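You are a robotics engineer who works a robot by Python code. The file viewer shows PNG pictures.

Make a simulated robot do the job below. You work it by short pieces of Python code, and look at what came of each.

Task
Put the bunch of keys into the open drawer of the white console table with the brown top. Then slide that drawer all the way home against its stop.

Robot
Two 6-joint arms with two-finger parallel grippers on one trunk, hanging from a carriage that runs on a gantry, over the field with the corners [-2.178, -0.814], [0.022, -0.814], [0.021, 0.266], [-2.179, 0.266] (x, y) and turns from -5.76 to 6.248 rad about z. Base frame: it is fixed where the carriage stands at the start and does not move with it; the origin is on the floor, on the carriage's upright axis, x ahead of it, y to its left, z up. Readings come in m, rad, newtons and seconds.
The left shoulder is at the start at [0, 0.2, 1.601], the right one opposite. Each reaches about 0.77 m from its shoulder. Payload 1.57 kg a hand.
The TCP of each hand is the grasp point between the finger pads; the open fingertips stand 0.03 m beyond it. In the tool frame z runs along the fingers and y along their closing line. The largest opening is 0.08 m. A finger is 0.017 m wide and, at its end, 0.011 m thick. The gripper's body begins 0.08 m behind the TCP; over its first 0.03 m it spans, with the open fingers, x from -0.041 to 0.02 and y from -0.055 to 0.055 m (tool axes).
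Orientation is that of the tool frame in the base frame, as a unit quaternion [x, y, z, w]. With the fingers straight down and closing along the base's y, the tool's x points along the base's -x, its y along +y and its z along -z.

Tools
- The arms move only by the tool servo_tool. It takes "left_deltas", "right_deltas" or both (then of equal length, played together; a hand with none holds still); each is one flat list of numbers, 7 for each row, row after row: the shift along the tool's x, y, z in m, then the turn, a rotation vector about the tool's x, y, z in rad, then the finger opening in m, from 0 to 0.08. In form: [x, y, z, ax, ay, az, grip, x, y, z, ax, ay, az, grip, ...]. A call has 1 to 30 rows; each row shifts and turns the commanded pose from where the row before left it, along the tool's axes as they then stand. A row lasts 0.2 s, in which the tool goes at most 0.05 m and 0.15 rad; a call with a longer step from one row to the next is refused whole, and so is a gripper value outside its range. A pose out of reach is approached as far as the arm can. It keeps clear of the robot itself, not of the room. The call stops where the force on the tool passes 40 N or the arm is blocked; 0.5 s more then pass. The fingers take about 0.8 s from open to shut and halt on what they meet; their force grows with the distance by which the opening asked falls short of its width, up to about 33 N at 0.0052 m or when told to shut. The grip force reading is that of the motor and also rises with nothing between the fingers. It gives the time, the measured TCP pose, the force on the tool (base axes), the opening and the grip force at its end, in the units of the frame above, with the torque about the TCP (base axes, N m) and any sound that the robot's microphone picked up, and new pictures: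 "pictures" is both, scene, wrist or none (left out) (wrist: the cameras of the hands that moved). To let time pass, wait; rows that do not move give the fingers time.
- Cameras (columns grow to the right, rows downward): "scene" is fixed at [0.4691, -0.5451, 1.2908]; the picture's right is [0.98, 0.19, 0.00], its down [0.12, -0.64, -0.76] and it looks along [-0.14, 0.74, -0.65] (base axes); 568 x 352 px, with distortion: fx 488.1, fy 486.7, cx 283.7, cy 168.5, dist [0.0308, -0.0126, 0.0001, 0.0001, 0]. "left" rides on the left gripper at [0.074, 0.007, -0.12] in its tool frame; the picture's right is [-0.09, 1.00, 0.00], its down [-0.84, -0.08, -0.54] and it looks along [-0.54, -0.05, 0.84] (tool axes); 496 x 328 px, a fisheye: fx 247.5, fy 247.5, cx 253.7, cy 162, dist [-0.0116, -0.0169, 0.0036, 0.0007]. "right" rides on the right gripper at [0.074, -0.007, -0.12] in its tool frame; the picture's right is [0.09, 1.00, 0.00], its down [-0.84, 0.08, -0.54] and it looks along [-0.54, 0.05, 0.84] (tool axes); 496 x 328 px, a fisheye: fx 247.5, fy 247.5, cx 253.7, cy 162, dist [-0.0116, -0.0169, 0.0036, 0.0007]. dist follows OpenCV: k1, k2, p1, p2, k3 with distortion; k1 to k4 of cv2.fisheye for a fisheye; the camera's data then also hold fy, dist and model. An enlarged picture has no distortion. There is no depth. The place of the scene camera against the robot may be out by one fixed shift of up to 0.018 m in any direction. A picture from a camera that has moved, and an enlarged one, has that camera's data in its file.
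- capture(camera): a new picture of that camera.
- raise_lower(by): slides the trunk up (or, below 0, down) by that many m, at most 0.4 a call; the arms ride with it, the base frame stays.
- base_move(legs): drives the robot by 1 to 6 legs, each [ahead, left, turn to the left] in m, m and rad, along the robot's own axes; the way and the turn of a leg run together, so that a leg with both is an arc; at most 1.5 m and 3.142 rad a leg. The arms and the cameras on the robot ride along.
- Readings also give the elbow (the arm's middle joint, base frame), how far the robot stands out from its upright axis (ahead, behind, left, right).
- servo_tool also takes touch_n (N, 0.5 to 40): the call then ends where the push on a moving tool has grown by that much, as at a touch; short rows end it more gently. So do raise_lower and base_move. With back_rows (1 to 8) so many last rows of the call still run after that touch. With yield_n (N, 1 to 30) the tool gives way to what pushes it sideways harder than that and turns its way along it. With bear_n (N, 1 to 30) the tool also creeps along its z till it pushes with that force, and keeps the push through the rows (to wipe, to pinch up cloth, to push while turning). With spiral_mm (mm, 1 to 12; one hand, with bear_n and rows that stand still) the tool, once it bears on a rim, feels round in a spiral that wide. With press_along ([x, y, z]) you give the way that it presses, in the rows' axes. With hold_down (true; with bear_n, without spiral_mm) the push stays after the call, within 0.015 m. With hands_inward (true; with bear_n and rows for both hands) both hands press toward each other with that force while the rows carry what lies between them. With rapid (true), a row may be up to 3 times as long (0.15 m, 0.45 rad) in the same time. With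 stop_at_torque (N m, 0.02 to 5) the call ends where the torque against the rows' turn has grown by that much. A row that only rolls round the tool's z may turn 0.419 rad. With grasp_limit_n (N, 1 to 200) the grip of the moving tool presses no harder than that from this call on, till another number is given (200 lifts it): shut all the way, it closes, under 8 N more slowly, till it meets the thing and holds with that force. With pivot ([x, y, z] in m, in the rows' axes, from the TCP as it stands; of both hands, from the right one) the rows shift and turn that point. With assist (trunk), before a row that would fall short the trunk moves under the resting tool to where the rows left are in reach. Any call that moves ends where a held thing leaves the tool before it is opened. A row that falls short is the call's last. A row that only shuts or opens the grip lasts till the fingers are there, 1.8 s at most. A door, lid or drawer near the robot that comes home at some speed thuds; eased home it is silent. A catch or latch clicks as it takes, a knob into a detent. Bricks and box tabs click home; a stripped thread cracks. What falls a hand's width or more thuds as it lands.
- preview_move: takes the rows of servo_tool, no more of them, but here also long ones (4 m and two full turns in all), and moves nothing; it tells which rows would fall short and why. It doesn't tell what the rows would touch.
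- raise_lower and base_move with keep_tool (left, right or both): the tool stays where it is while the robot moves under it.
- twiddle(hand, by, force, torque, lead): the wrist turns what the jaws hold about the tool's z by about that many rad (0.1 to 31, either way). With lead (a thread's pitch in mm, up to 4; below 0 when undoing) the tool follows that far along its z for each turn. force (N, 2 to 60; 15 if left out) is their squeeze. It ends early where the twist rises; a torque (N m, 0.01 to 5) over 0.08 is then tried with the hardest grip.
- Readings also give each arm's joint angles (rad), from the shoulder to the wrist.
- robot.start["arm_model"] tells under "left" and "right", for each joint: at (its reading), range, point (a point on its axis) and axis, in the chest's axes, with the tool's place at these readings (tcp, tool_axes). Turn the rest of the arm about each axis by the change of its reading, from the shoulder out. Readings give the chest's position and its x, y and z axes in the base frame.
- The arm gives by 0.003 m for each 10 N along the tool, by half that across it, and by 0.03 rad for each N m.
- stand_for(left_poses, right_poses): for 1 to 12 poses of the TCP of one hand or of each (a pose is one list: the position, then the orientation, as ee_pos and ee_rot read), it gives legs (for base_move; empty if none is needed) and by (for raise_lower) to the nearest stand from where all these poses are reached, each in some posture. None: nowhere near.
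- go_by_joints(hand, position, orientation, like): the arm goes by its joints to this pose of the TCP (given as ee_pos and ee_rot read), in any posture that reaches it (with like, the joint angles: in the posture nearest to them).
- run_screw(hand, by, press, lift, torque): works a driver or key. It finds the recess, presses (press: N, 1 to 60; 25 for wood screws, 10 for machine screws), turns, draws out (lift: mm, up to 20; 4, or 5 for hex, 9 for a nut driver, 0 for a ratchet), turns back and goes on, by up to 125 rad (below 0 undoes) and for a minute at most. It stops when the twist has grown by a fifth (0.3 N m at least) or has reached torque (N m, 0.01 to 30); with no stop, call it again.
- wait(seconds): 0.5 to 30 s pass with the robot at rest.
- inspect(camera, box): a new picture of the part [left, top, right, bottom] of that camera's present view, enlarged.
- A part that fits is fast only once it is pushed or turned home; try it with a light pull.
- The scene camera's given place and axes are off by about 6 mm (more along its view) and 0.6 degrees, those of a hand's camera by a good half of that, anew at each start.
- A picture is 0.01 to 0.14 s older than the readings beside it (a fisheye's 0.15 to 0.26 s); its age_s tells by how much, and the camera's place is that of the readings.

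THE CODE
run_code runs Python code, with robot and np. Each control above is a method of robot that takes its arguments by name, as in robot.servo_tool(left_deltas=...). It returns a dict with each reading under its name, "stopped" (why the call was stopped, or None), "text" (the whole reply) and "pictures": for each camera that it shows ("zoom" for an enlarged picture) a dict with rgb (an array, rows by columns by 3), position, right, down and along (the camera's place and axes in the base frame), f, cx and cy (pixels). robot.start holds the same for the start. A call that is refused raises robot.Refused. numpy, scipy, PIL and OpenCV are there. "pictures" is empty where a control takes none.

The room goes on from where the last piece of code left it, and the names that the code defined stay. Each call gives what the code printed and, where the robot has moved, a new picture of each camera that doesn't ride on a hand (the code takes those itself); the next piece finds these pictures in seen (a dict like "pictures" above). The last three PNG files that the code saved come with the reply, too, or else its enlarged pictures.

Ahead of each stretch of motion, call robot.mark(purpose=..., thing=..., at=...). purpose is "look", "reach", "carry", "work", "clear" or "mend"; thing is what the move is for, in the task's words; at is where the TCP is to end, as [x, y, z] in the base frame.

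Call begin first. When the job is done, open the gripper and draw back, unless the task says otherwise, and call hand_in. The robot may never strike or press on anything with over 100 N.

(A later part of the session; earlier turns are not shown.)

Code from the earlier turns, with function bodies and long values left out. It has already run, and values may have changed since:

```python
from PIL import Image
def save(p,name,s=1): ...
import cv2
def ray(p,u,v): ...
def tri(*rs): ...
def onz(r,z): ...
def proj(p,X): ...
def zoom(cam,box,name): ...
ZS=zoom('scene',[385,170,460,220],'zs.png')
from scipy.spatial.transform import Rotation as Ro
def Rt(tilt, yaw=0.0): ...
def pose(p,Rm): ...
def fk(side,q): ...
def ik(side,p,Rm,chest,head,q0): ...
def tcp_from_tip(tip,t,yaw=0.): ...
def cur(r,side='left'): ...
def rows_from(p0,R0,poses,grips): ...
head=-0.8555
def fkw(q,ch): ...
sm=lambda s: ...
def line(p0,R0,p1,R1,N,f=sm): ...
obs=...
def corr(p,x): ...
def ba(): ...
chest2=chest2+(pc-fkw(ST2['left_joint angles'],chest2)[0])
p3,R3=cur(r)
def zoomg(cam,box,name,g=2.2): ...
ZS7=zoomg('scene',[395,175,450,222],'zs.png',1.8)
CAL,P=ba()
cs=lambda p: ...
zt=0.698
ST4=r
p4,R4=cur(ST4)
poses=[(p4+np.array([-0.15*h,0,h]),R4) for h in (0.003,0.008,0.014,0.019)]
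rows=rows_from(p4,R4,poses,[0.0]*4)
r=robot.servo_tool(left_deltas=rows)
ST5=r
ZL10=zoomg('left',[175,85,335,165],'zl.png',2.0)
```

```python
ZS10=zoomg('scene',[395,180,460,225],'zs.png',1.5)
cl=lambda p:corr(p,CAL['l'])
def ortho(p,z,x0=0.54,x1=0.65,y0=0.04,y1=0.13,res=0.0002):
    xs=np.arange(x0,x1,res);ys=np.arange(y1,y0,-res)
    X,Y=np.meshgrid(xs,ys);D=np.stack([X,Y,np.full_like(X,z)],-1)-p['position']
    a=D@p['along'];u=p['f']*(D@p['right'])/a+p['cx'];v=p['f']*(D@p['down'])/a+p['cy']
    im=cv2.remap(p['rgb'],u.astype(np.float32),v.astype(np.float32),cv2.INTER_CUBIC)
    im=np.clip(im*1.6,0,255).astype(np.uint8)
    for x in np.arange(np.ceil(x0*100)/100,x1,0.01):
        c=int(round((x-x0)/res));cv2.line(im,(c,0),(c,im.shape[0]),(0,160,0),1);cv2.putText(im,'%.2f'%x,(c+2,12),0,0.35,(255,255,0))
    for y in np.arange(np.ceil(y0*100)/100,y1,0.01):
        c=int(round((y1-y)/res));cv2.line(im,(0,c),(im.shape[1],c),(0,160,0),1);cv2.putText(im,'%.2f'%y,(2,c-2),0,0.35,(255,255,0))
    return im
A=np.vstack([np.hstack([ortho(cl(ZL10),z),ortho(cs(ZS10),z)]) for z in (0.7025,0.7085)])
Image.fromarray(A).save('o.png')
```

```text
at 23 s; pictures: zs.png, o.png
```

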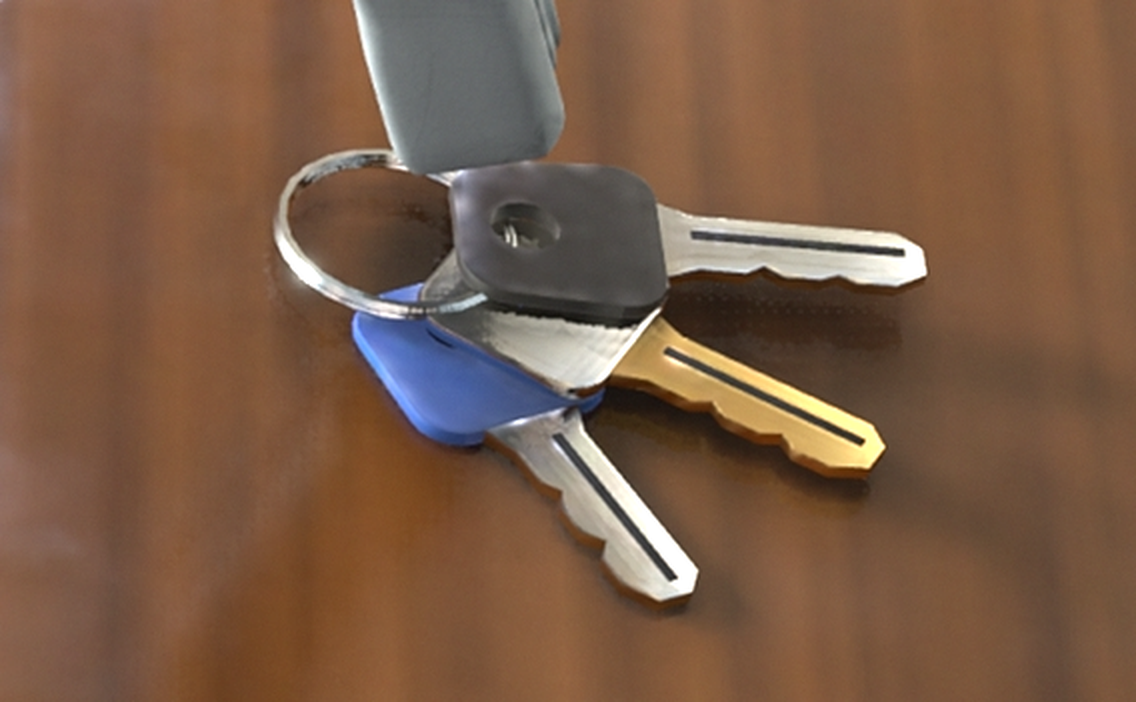

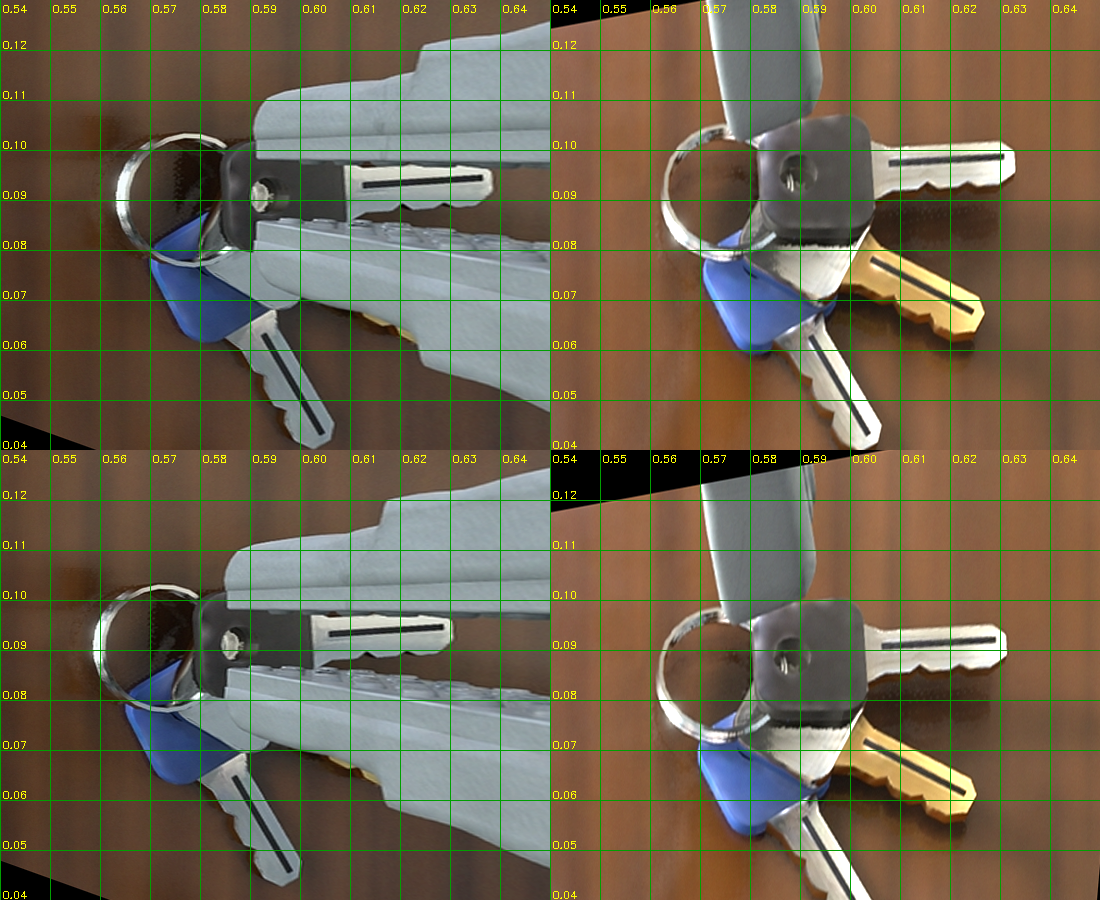

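```python
p5,R5=cur(ST5)
YW=-0.51
mid=np.array([0.5895,0.083]);ax=np.array([np.cos(YW),np.sin(YW)])
tipxy=mid+0.0025*ax
print(tipxy,fkw(ST5['left_joint angles'],chest2)[0],p5)
for t in (0.1,0.13,0.16,0.19,0.22):
    ok=[]
    for z in np.arange(0.70,0.76,0.002):
        pg,Rg=tcp_from_tip([*tipxy,z],t,YW)
        q,e,mg=ik('left',pg,Rg,chest2,head,ST5['left_joint angles'])
        if e<1e-4: ok.append((round(float(z),3),q.round(2)))
    print(t,(ok[0],ok[-1]) if ok else None)
```

```text
[0.5917 0.0818] [0.5696 0.0941 0.7506] [0.5693 0.0929 0.7509]
0.1 ((0.756, array([ 0.53,  0.82,  0.  ,  0.21,  0.02, -0.94, -0.19])), (0.76, array([ 0.53,  0.9 ,  0.  ,  0.06,  0.02, -0.85, -0.2 ])))
0.13 ((0.748, array([ 0.53,  0.75,  0.  ,  0.34,  0.03, -0.96, -0.2 ])), (0.748, array([ 0.53,  0.75,  0.  ,  0.34,  0.03, -0.96, -0.2 ])))
0.16 ((0.74, array([ 0.53,  0.73,  0.  ,  0.33,  0.04, -0.9 , -0.21])), (0.742, array([ 0.53,  0.69,  0.  ,  0.41,  0.04, -0.95, -0.21])))
0.19 ((0.732, array([ 0.54,  0.74,  0.  ,  0.25,  0.05, -0.81, -0.22])), (0.738, array([ 0.54,  0.64,  0.  ,  0.49,  0.04, -0.95, -0.21])))
0.22 ((0.726, array([ 0.54,  0.69,  0.  ,  0.33,  0.06, -0.8 , -0.23])), (0.736, array([ 0.54,  0.59,  0.  ,  0.58,  0.05, -0.95, -0.22])))
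at 23 s; pictures: none, as the robot has not moved
```

```python
tipxy=mid+0.003*ax
Rg=Ro.from_euler('z',YW).as_matrix()@Ro.from_euler('x',0.008).as_matrix()@Rt(0.2)
pg=np.r_[tipxy,0.7352]-0.03*Rg[:,2]
qa=np.array(ST5['left_joint angles'])
ch=chest2+(p5-fkw(qa,chest2)[0])
qg,e,mg=ik('left',pg,Rg,ch,head,qa);print(qg,e,mg)
poses=[fkw(qa+(qg-qa)*sm(i/5),ch) for i in range(1,6)]
rows=rows_from(p5,R5,poses,[0.064]*5)
pv=robot.preview_move(left_deltas=rows)['text'];print(pv)
if pv.startswith('every row'):
    robot.mark(purpose='mend',thing='bunch of keys',at=[float(pg[0]),float(pg[1]),0.73])
    r=robot.servo_tool(left_deltas=rows,grasp_limit_n=200)
    print(r['text']);ST6=r
    p6,R6=cur(r);print('tip',p6+0.03*R6[:,2],R6)
    ZL11=zoomg('left',[175,55,335,165],'zl.png',2.0)
    def draw(im,pp,RR,w):
        for sy in (-1,1):
            a,b=[pp+RR@[sx*0.0085,sy*w/2,0.03] for sx in (1,-1)]
            f=lambda X:(int((X[0]-0.54)/0.0002),int((0.13-X[1])/0.0002))
            cv2.line(im,f(a),f(b),(255,0,0),2)
        return im
    A=np.hstack([draw(ortho(cl(ZL11),z),p6,R6,0.047) for z in (0.7015,0.7055)])
    Image.fromarray(A).save('o.png')
```

```text
[ 0.5351  0.6425  0.      0.4758  0.0375 -0.9207 -0.2099] 2.2227498337305195e-10 0.039231735282187374
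every row is in reach
time_s: 24.4
left_ee_pos: [0.5865, 0.0844, 0.765]
left_ee_rot: [0.249, 0.963, -0.023, 0.101]
left_ft_force: [-0.4, 0.3, 0.2]
left_wrist_torque: [-0.01, 0.02, -0.02]
left_width: 0.0648
left_grip_force: 0.1
left_joint angles: [0.538, 0.628, 0.0, 0.501, 0.04, -0.927, -0.211]
left_elbow: [0.3575, 0.169, 1.1155]
right_ee_pos: [0.1676, -0.1264, 0.6866]
right_ee_rot: [0.415, 0.91, -0.001, 0.0]
right_ft_force: [-0.1, -0.5, 0.6]
right_wrist_torque: [0.01, -0.02, 0.0]
right_width: 0.0799
right_grip_force: 0.0
right_joint angles: [-0.552, 0.398, 0.0, 0.559, 0.0, -0.956, 0.552]
right_elbow: [0.0023, -0.073, 1.0761]
left joints allow a turn about the tool's z of: [2.793, -3.142]
trunk travel left (down, up): [-0.341, 0.295]
robot x, y, heading: [0.0127, 0.1007, -0.851]
stands out: [0.417, 0.094, 0.47, 0.286]
chest position: [0.0102, 0.1007, 1.3408]
chest axes: [[0.6556, -0.7551, 0.0], [0.7551, 0.6556, 0.0], [0.0, 0.0, 1.0]]
tip [0.592  0.0816 0.7356] [[-0.8556  0.4842  0.1831]
 [ 0.4749  0.875  -0.0946]
 [-0.206   0.006  -0.9785]]
at 24 s; pictures: scene, zl.png, o.png
```

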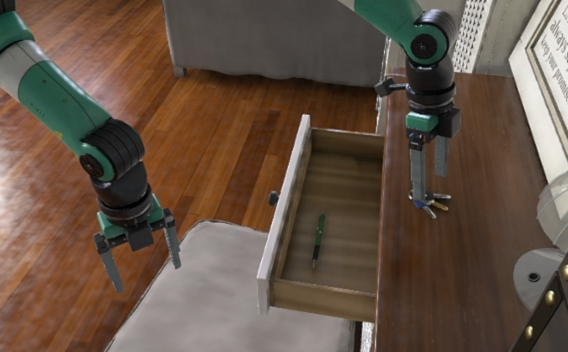

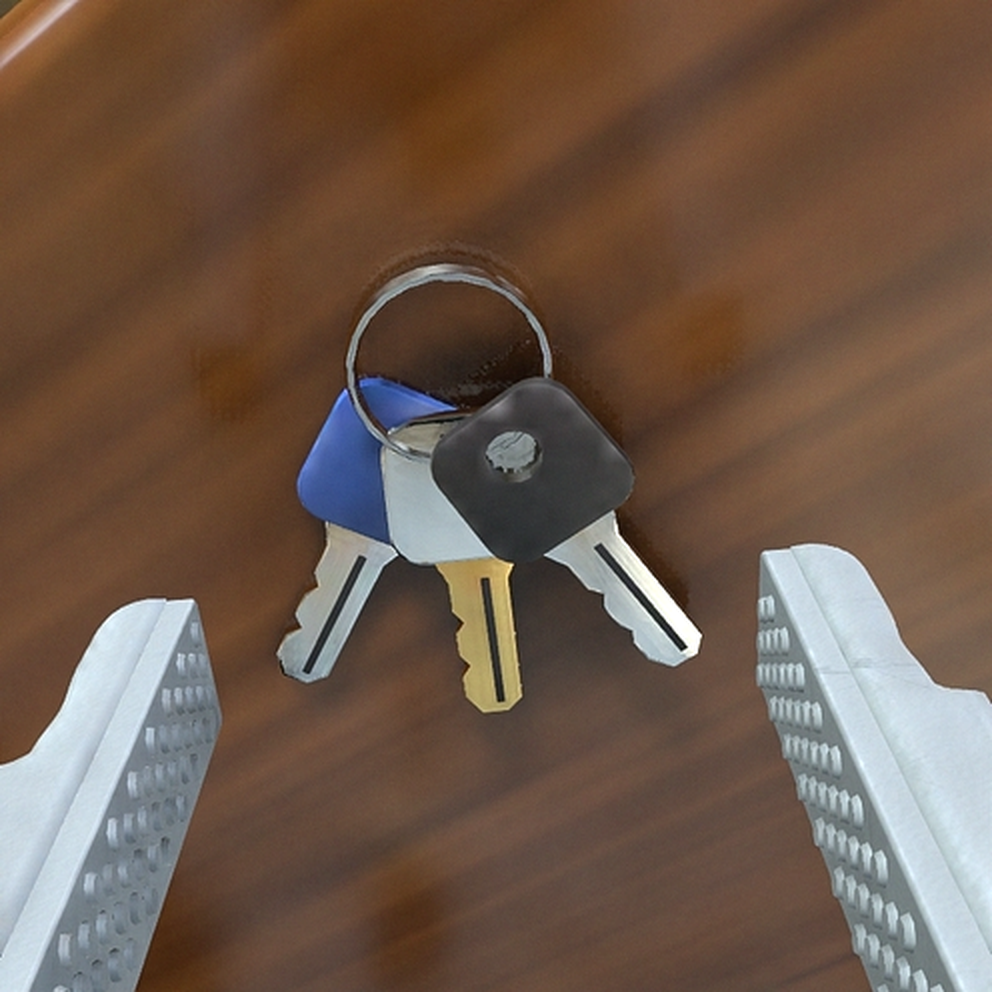

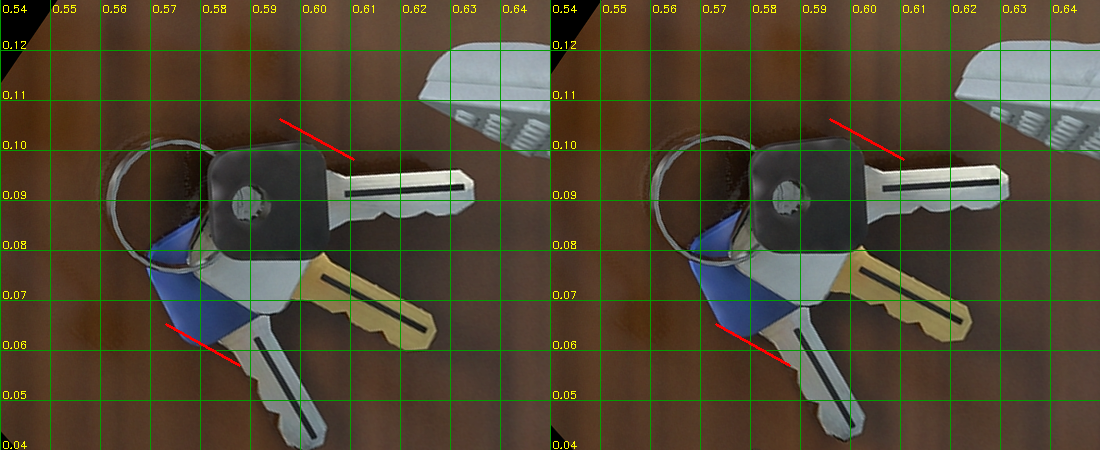

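```python
r=robot.raise_lower(by=-0.038,touch_n=3)
print(r['text']);ST7=r
p7,R7=cur(r);print('tip',p7+0.03*R7[:,2],R7)
ZL12=zoomg('left',[175,85,335,165],'zl.png',2.0)
ZS11=zoomg('scene',[395,180,460,225],'zs.png',1.5)
```

```text
time_s: 27.2
left_ee_pos: [0.5867, 0.0845, 0.7306]
left_ee_rot: [0.25, 0.963, -0.023, 0.1]
left_ft_force: [1.0, -1.1, 0.8]
left_wrist_torque: [0.02, -0.02, -0.02]
left_width: 0.0648
left_grip_force: 0.1
left_joint angles: [0.539, 0.635, 0.0, 0.485, 0.044, -0.92, -0.213]
left_elbow: [0.3591, 0.1656, 1.0861]
right_ee_pos: [0.1662, -0.1263, 0.6536]
right_ee_rot: [0.415, 0.91, -0.001, 0.0]
right_ft_force: [-0.1, -0.4, -0.8]
right_wrist_torque: [-0.01, 0.0, -0.03]
right_width: 0.0799
right_grip_force: 0.0
right_joint angles: [-0.552, 0.396, 0.0, 0.56, 0.0, -0.958, 0.552]
right_elbow: [0.0045, -0.0754, 1.0388]
trunk travel left (down, up): [-0.307, 0.329]
robot x, y, heading: [0.0128, 0.1007, -0.851]
stands out: [0.418, 0.094, 0.47, 0.286]
chest position: [0.0118, 0.1018, 1.3083]
chest axes: [[0.6555, -0.7552, 0.0001], [0.7552, 0.6555, 0.0], [-0.0001, 0.0001, 1.0]]
stopped: the force on the tool changed by as much as was asked; the commanded pose is now the measured one
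tip [0.5921 0.0817 0.7012] [[-0.8551  0.4859  0.181 ]
 [ 0.4767  0.874  -0.0943]
 [-0.204   0.0057 -0.979 ]]
at 27 s; pictures: scene, zl.png, zs.png
```

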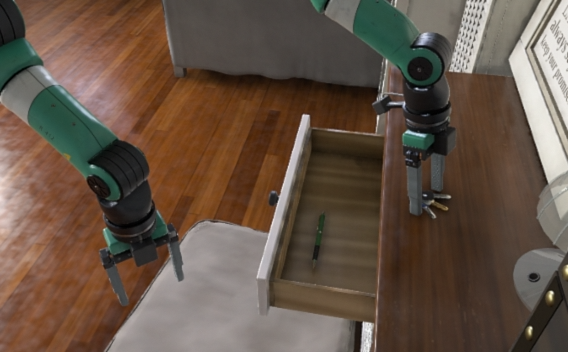

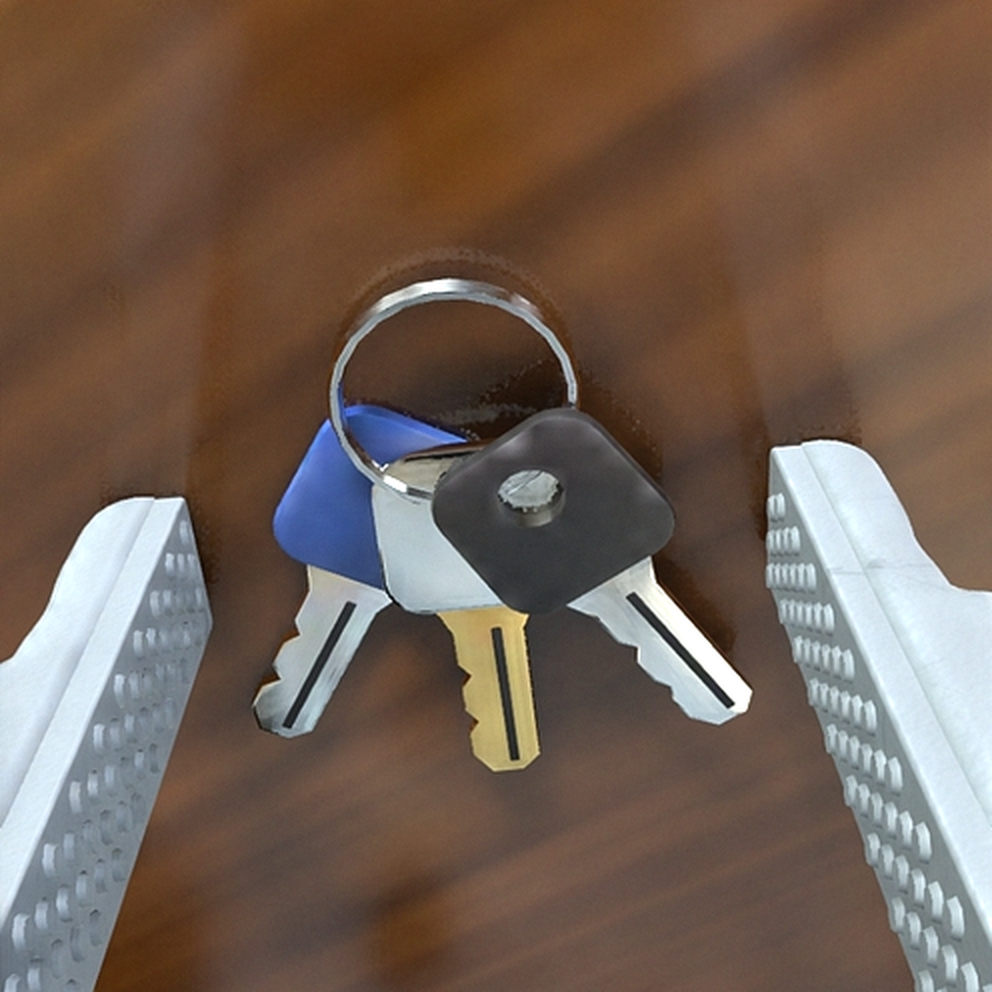

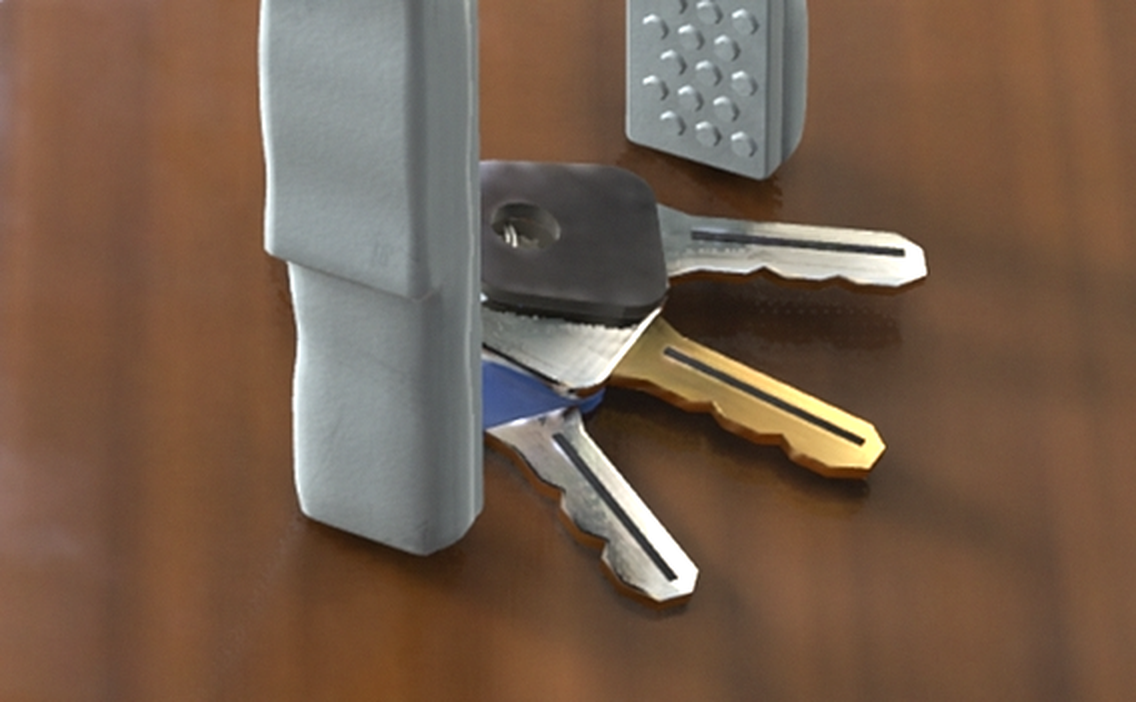

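```python
r=robot.servo_tool(left_deltas=[0,0,0,0,0,0,0.064]*2+[0,0,0,0,0,0,0.0],bear_n=3,grasp_limit_n=15)
print(r['text']);ST8=r
p8,R8=cur(r);print('tip',p8+0.03*R8[:,2],R8)
ZL13=zoomg('left',[175,85,335,165],'zl.png',2.0)
ZS12=zoomg('scene',[395,180,460,225],'zs.png',1.5)
```

```text
time_s: 29.7
left_ee_pos: [0.5882, 0.0839, 0.7342]
left_ee_rot: [0.25, 0.963, -0.023, 0.1]
left_ft_force: [-0.4, 0.1, 3.9]
left_mean force: [-0.66, 0.33, 3.3]
left_wrist_torque: [-0.1, 0.07, -0.03]
left_width: 0.0366
left_grip_force: 11.6
left_joint angles: [0.539, 0.641, 0.0, 0.487, 0.042, -0.925, -0.213]
left_elbow: [0.3607, 0.1664, 1.0874]
right_ee_pos: [0.1666, -0.1262, 0.6538]
right_ee_rot: [0.415, 0.91, -0.001, 0.0]
right_ft_force: [-0.8, -0.2, 0.0]
right_mean force: [0.16, 0.0, -0.15]
right_wrist_torque: [0.01, 0.0, 0.0]
right_width: 0.0799
right_grip_force: 0.0
right_joint angles: [-0.552, 0.396, 0.0, 0.564, 0.0, -0.958, 0.552]
right_elbow: [0.0045, -0.0754, 1.0388]
left joints allow a turn about the tool's z of: [2.793, -3.142]
trunk travel left (down, up): [-0.307, 0.329]
robot x, y, heading: [0.0127, 0.1007, -0.851]
stands out: [0.419, 0.094, 0.464, 0.286]
chest position: [0.0119, 0.1019, 1.3083]
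chest axes: [[0.6555, -0.7552, 0.0001], [0.7552, 0.6555, 0.0002], [-0.0002, -0.0001, 1.0]]
stopped in row 3 (left hand): the held thing left the tool; the commanded pose is now the measured one
tip [0.5936 0.0811 0.7048] [[-0.8551  0.4859  0.181 ]
 [ 0.4767  0.874  -0.0943]
 [-0.204   0.0057 -0.979 ]]
at 30 s; pictures: scene, zl.png, zs.png
```

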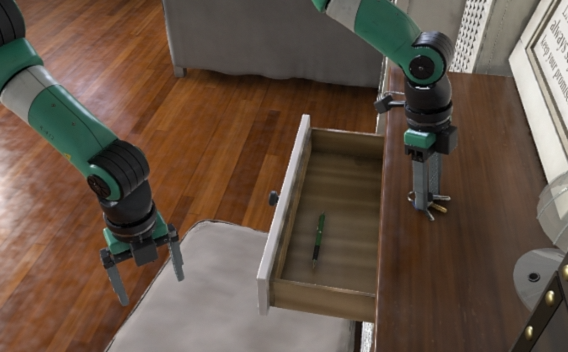

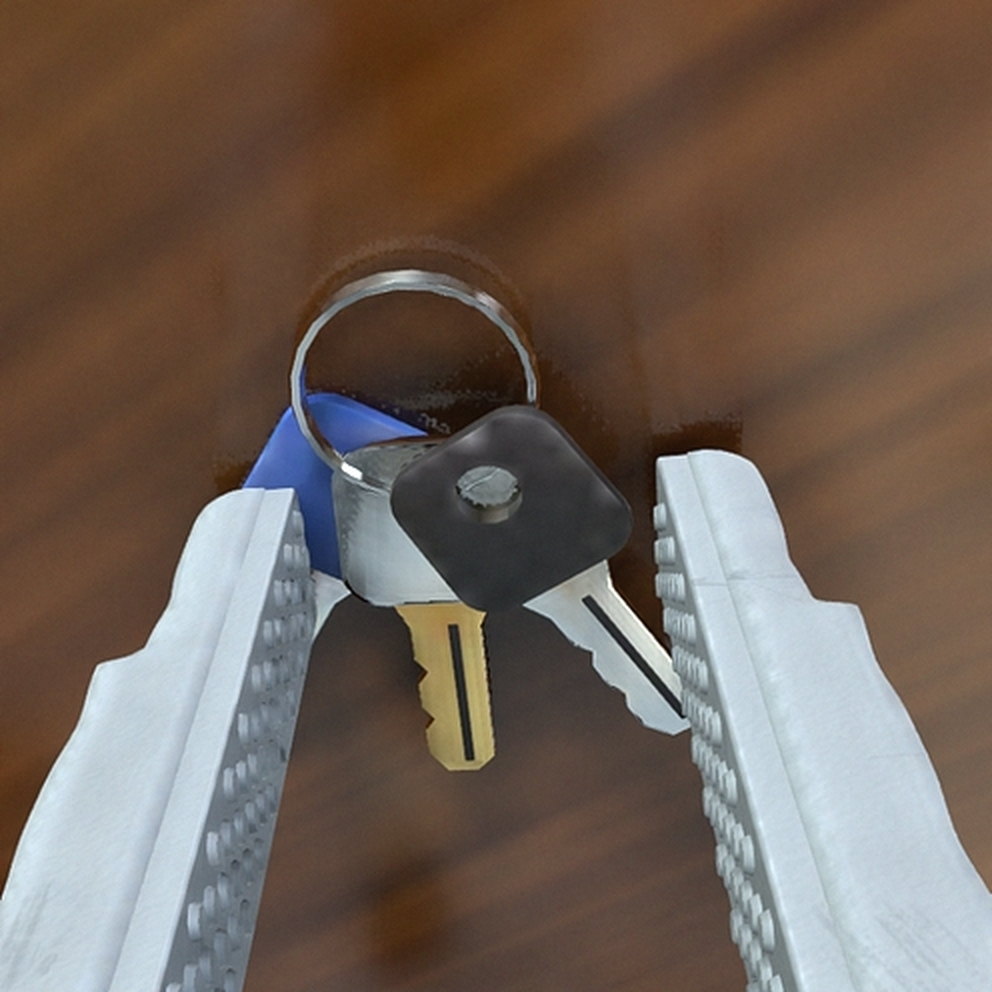

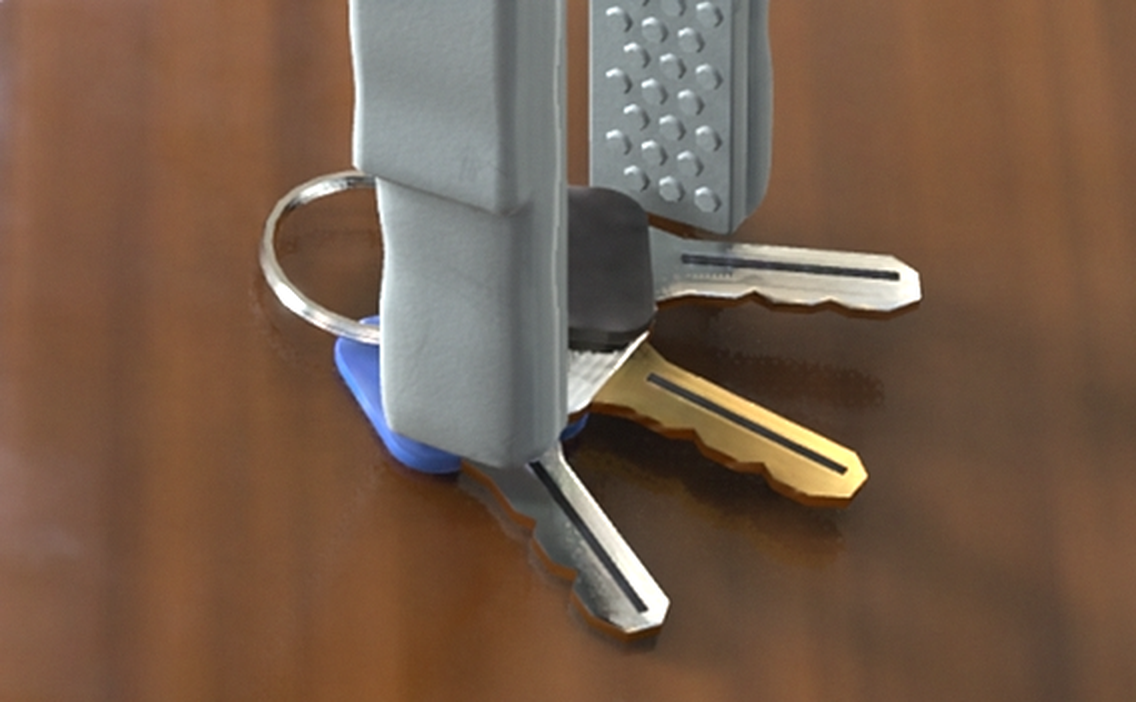

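```python
r=robot.capture(camera='left');print(r['text'])
ZL14=zoomg('left',[210,95,300,150],'zl.png',2.0)
ZS13=zoomg('scene',[400,188,450,222],'zs.png',1.5)
R2=robot.capture(camera='right')['pictures']['right'];save(R2,'r.png',2)
```

```text
taken
at 30 s; pictures: zl.png, zs.png, r.png
```

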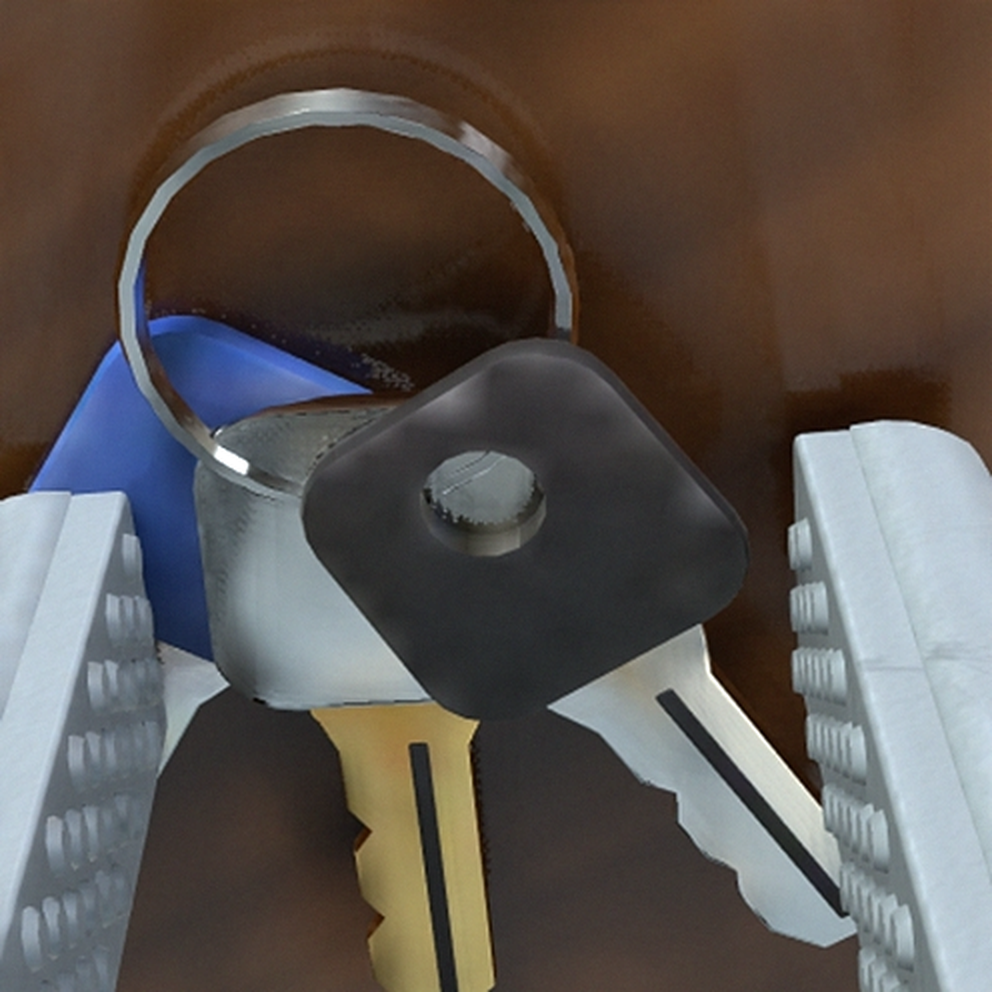

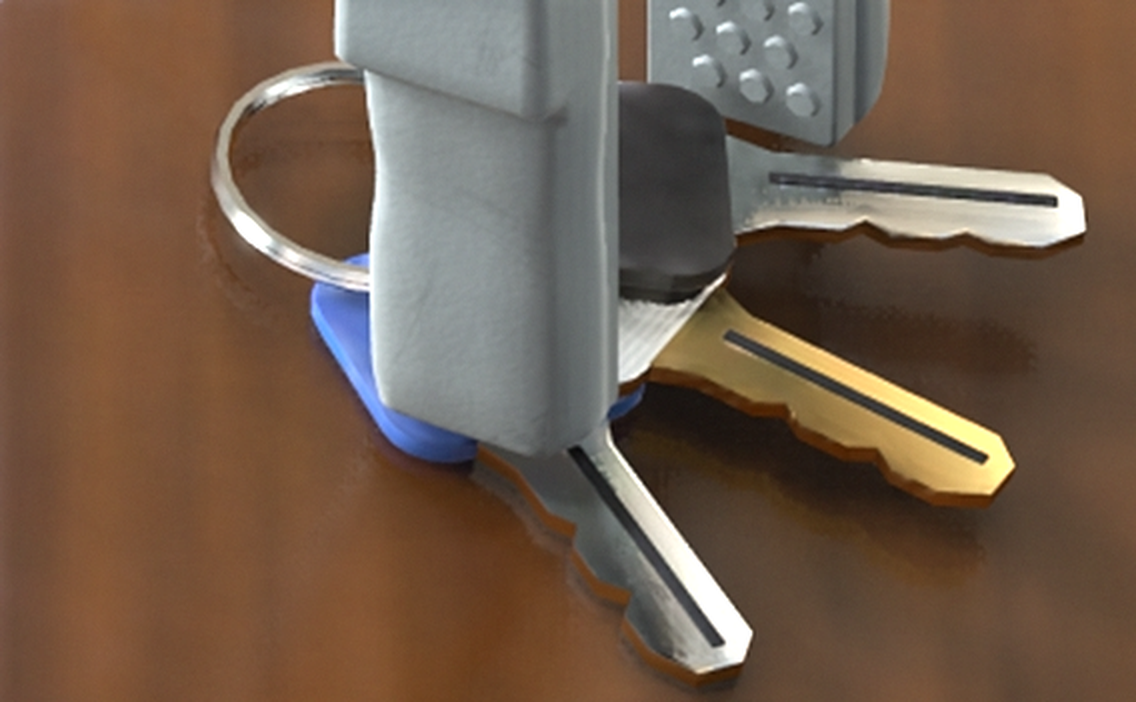

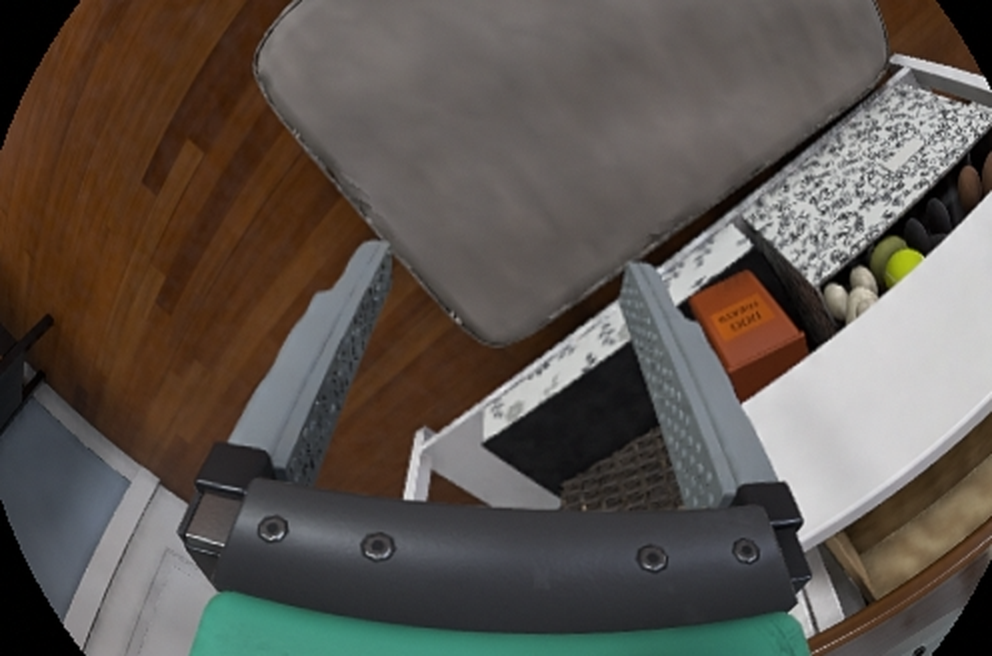

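```python
r=robot.wait(seconds=0.5);print(r['text']);ST9=r
p9,R9=cur(r);print('tip',p9+0.03*R9[:,2],R9)
ZL15=zoomg('left',[210,95,300,150],'zl.png',2.0)
ZS14=zoomg('scene',[400,188,450,222],'zs.png',1.5)
```

```text
time_s: 30.2
left_ee_pos: [0.5884, 0.0839, 0.734]
left_ee_rot: [0.251, 0.963, -0.026, 0.097]
left_ft_force: [0.3, 0.6, 4.9]
left_mean force: [-0.68, 0.15, 4.02]
left_wrist_torque: [-0.11, 0.14, -0.07]
left_width: 0.036
left_grip_force: 12.3
left_joint angles: [0.541, 0.651, 0.0, 0.463, 0.049, -0.916, -0.22]
left_elbow: [0.3622, 0.1662, 1.0875]
right_ee_pos: [0.1663, -0.1261, 0.6537]
right_ee_rot: [0.415, 0.91, -0.001, 0.0]
right_ft_force: [-0.7, 0.1, -1.2]
right_mean force: [-0.42, 0.19, 0.12]
right_wrist_torque: [0.02, -0.02, -0.01]
right_width: 0.0799
right_grip_force: 0.0
right_joint angles: [-0.552, 0.396, 0.0, 0.562, 0.0, -0.958, 0.552]
right_elbow: [0.0045, -0.0754, 1.0388]
trunk travel left (down, up): [-0.307, 0.329]
robot x, y, heading: [0.0127, 0.1007, -0.851]
stands out: [0.419, 0.094, 0.464, 0.286]
chest position: [0.0118, 0.1019, 1.3083]
chest axes: [[0.6556, -0.7551, 0.0], [0.7551, 0.6556, 0.0001], [-0.0001, -0.0001, 1.0]]
tip [0.5936 0.0809 0.7046] [[-0.8552  0.4882  0.1737]
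 [ 0.4782  0.8727 -0.0987]
 [-0.1998 -0.0014 -0.9798]]
at 30 s; pictures: scene, zl.png, zs.png
```

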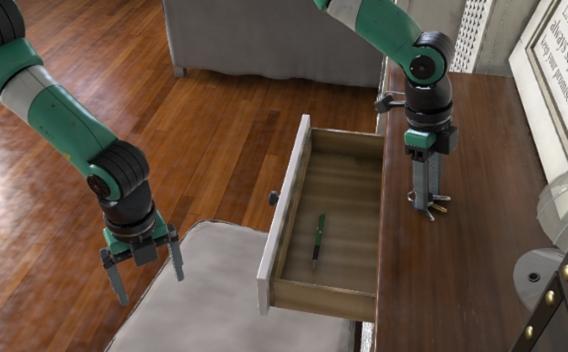

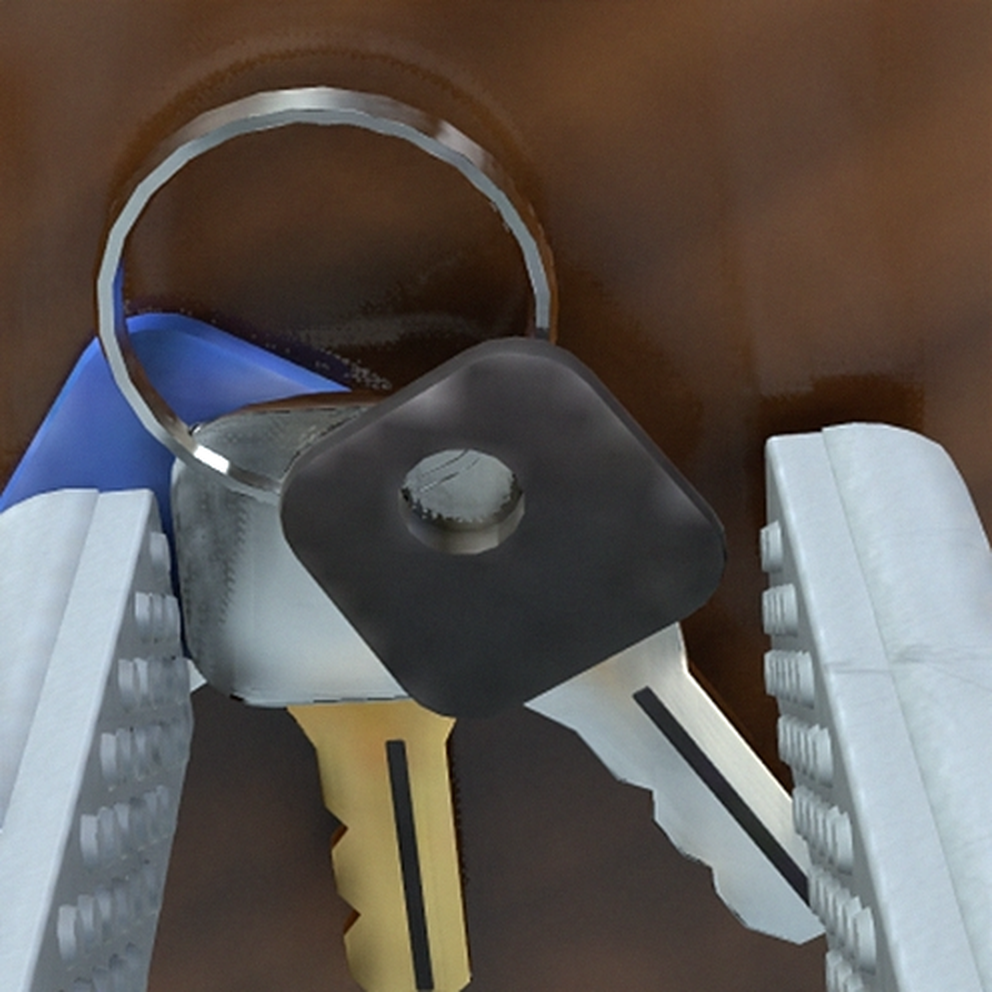

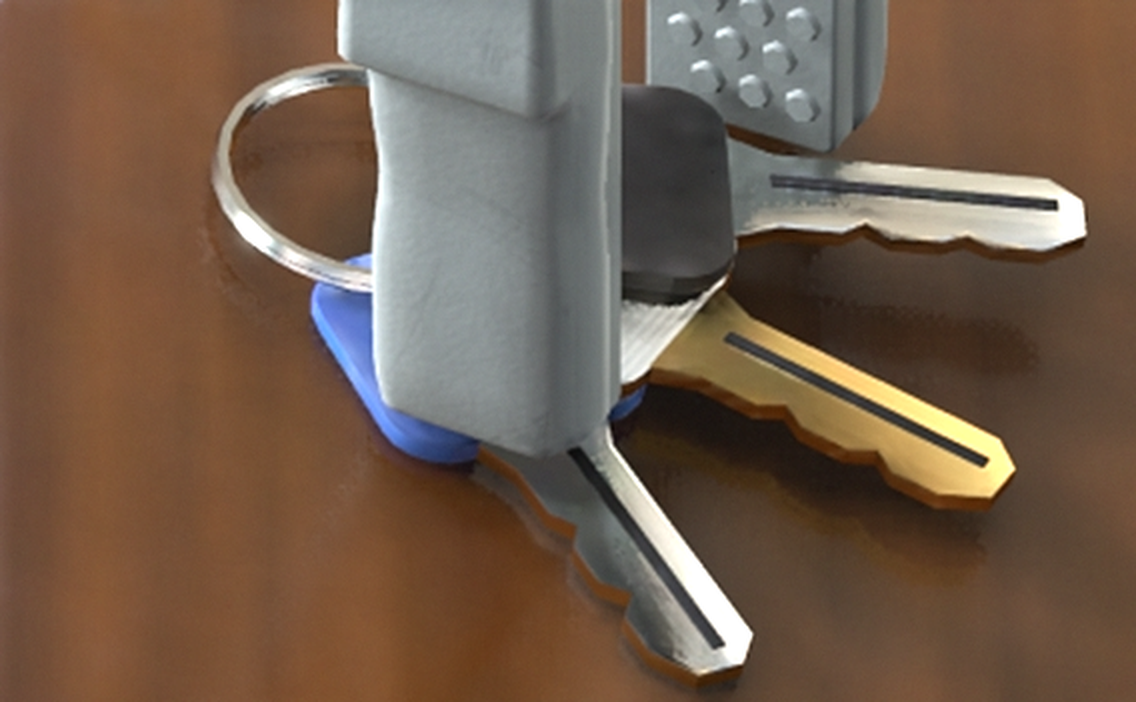

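```python
robot.mark(purpose='carry',thing='bunch of keys',at=[0.44,0.18,0.625])
r=robot.raise_lower(by=0.018);print(r['text']);ST10=r
p10,R10=cur(r);print('tip',p10+0.03*R10[:,2])
ZL16=zoomg('left',[210,95,300,150],'zl.png',2.0)
ZS15=zoomg('scene',[395,175,460,220],'zs.png',1.5)
```

```text
time_s: 31.1
left_ee_pos: [0.5869, 0.0846, 0.7511]
left_ee_rot: [0.25, 0.963, -0.023, 0.099]
left_ft_force: [-0.8, -0.4, 0.2]
left_wrist_torque: [0.0, 0.0, 0.03]
left_width: 0.036
left_grip_force: 12.6
left_joint angles: [0.539, 0.648, 0.0, 0.464, 0.044, -0.913, -0.215]
left_elbow: [0.358, 0.1663, 1.1045]
right_ee_pos: [0.1674, -0.1259, 0.6712]
right_ee_rot: [0.415, 0.91, -0.001, 0.0]
right_ft_force: [0.6, 0.0, -0.1]
right_wrist_torque: [-0.03, 0.01, 0.0]
right_width: 0.0799
right_grip_force: 0.0
right_joint angles: [-0.552, 0.396, 0.0, 0.56, 0.0, -0.956, 0.552]
right_elbow: [0.0025, -0.0778, 1.06]
trunk travel left (down, up): [-0.325, 0.311]
robot x, y, heading: [0.0128, 0.1007, -0.851]
stands out: [0.419, 0.094, 0.464, 0.286]
chest position: [0.0111, 0.1006, 1.3262]
chest axes: [[0.6556, -0.7551, 0.0], [0.7551, 0.6556, 0.0], [0.0, 0.0, 1.0]]
tip [0.5923 0.0818 0.7217]
at 31 s; pictures: scene, zl.png, zs.png
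```

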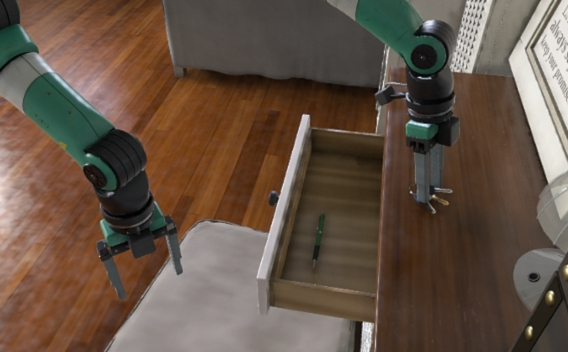

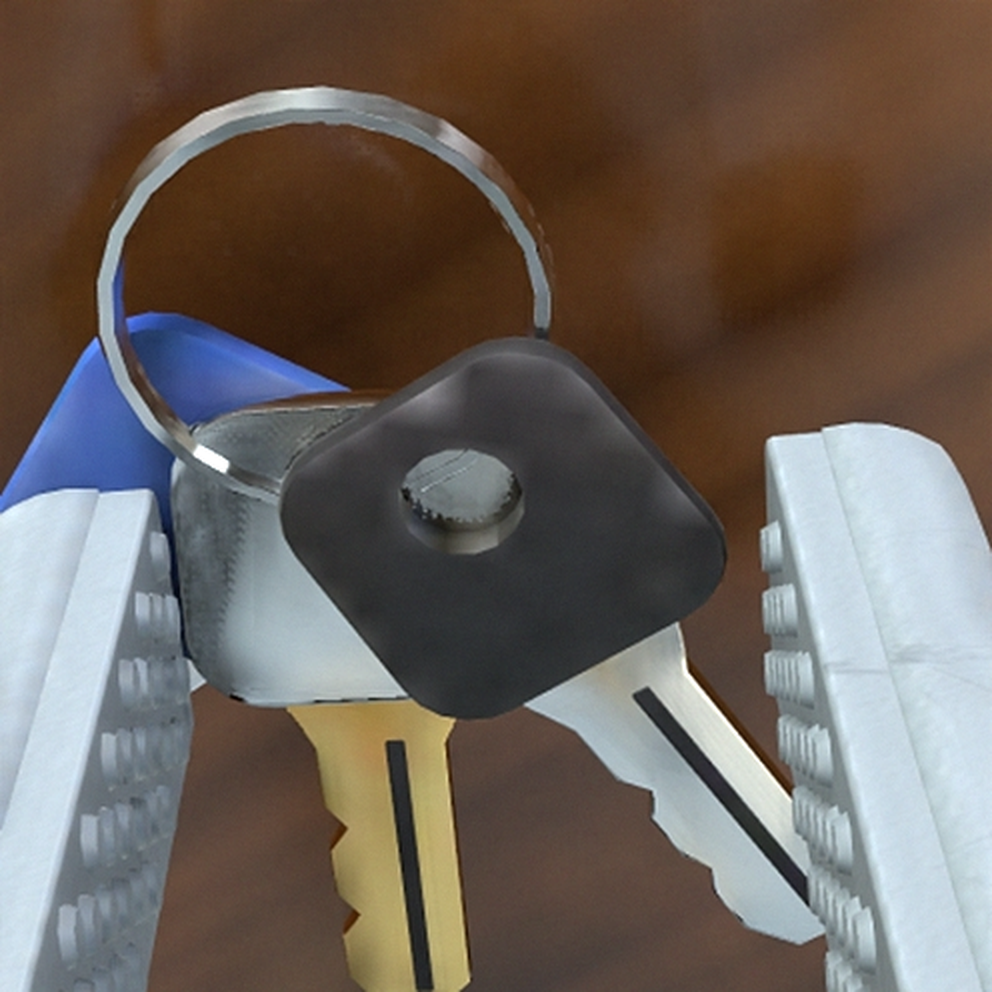

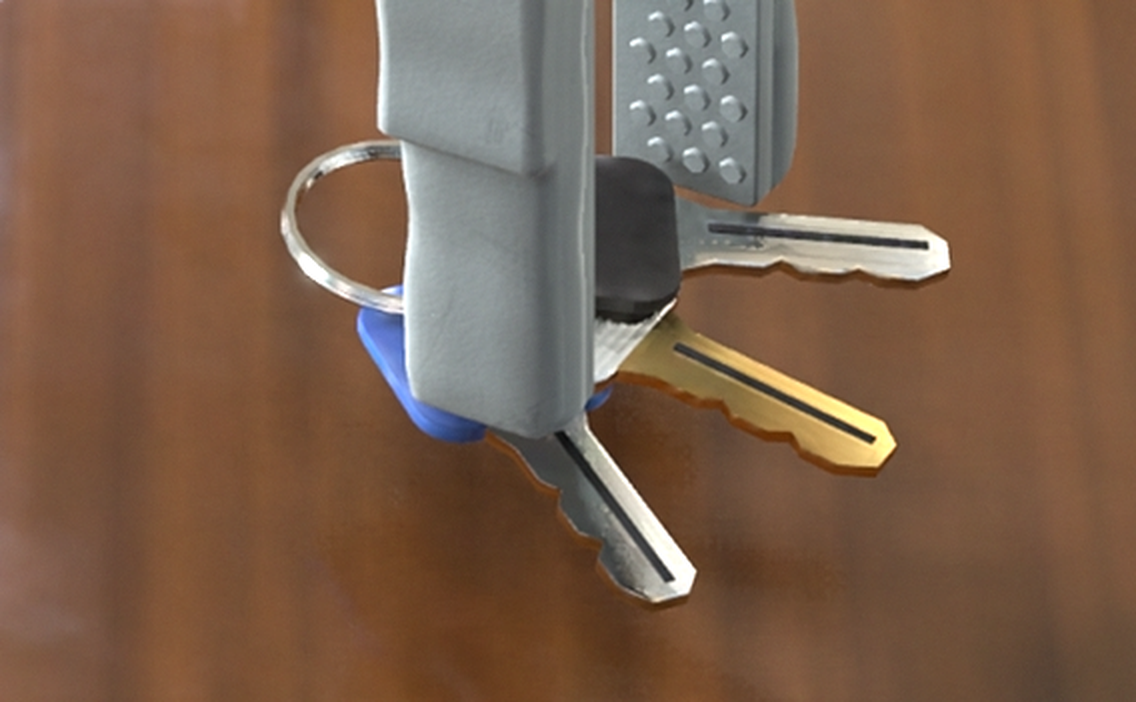

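```python
from scipy.interpolate import PchipInterpolator as PC
qa=np.array(ST10['left_joint angles'])
ch=chest2+(p10-fkw(qa,chest2)[0]);print(ch)
tip0=p10+0.03*R10[:,2]
W=np.array([[*tip0,0.2],[0.555,0.108,0.729,0.36],[0.50,0.148,0.729,0.52],[0.462,0.178,0.712,0.52],[0.45,0.189,0.67,0.38],[0.449,0.19,0.612,0.2]])
sW=np.r_[0,np.cumsum(np.linalg.norm(np.diff(W[:,:3],axis=0),axis=1))];sW/=sW[-1]
sp=PC(sW,W)
N=15;sm2=lambda s:0.3*s+0.7*(3*s*s-2*s**3)
poses=[];q=qa
for i in range(1,N+1):
    w=sp(sm2(i/N));pp,RR=tcp_from_tip(w[:3],w[3],YW);poses.append((pp,RR))
    q,e,mg=ik('left',pp,RR,ch,head,q);print(w,q.round(2),round(e,4),'cam',pp+RR@[0.074,0.007,-0.12])
rows=rows_from(p10,R10,poses,[0.0]*N)
print(robot.preview_move(left_deltas=rows)['text'])
```

```text
[0.011  0.1012 1.327 ]
[0.586  0.0861 0.7235 0.23  ] [ 0.55  0.56  0.    0.62  0.06 -0.96 -0.23] 0.0042 cam [0.4967 0.1441 0.8526]
[0.5762 0.093  0.726  0.2749] [ 0.57  0.46  0.    0.78  0.07 -0.96 -0.25] 0.0124 cam [0.482  0.1537 0.8503]
[0.5635 0.102  0.7285 0.3284] [ 0.59  0.31  0.    0.99  0.09 -0.96 -0.28] 0.0166 cam [0.4635 0.1659 0.8466]
[0.5483 0.1128 0.729  0.3847] [ 0.62  0.18  0.    1.18  0.12 -0.96 -0.32] 0.0142 cam [0.4427 0.1799 0.8403]
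[0.5309 0.1252 0.729  0.4509] [ 0.66  0.05  0.    1.35  0.17 -0.96 -0.38] 0.006 cam [0.4192 0.1958 0.8318]
[0.5124 0.1387 0.729  0.5062] [ 0.72 -0.05  0.    1.46  0.22 -0.94 -0.46] 0.0 cam [0.3959 0.2119 0.8243]
[0.4935 0.153  0.7284 0.52  ] [ 0.78 -0.12  0.    1.53  0.26 -0.94 -0.54] 0.0 cam [0.3758 0.2268 0.8218]
[0.4734 0.1687 0.721  0.52  ] [ 0.85 -0.18  0.    1.55  0.3  -0.92 -0.63] 0.0 cam [0.3557 0.2425 0.8144]
[0.4602 0.1796 0.7093 0.5171] [ 0.9  -0.21  0.    1.52  0.34 -0.89 -0.72] 0.0 cam [0.3428 0.2533 0.8031]
[0.4527 0.1865 0.6884 0.4476] [ 0.9  -0.17  0.    1.43  0.3  -0.89 -0.7 ] 0.0 cam [0.3412 0.2569 0.7916]
[0.4499 0.1891 0.6666 0.3689] [ 0.86 -0.1   0.    1.3   0.23 -0.88 -0.64] 0.0 cam [0.3459 0.2553 0.7798]
[0.4494 0.1896 0.6482 0.3106] [ 0.84 -0.04  0.    1.16  0.19 -0.86 -0.6 ] 0.0 cam [0.3513 0.2525 0.7684]
[0.4491 0.1899 0.6324 0.2616] [ 0.81  0.03  0.    1.01  0.16 -0.82 -0.56] 0.0 cam [0.3563 0.2498 0.7581]
[0.449  0.19   0.62   0.2241] [ 0.79  0.1   0.    0.87  0.14 -0.77 -0.54] 0.0 cam [0.3604 0.2476 0.7498]
[0.449 0.19  0.612 0.2  ] [ 0.78  0.15  0.    0.76  0.13 -0.73 -0.53] 0.0 cam [0.3631 0.2461 0.7443]
left hand would fall short: row 1, 2, 3, 4, 5, 6, 7, 8, 9, 11, 12, 13, 14, 15 (row 1: joint 5 at its end (1 is at the shoulder); short by 0.005 m and 0.017 rad; another posture of the arm reaches the last pose; with assist the robot looks for a place from which the rows are in reach)
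at 31 s; pictures: scene
```

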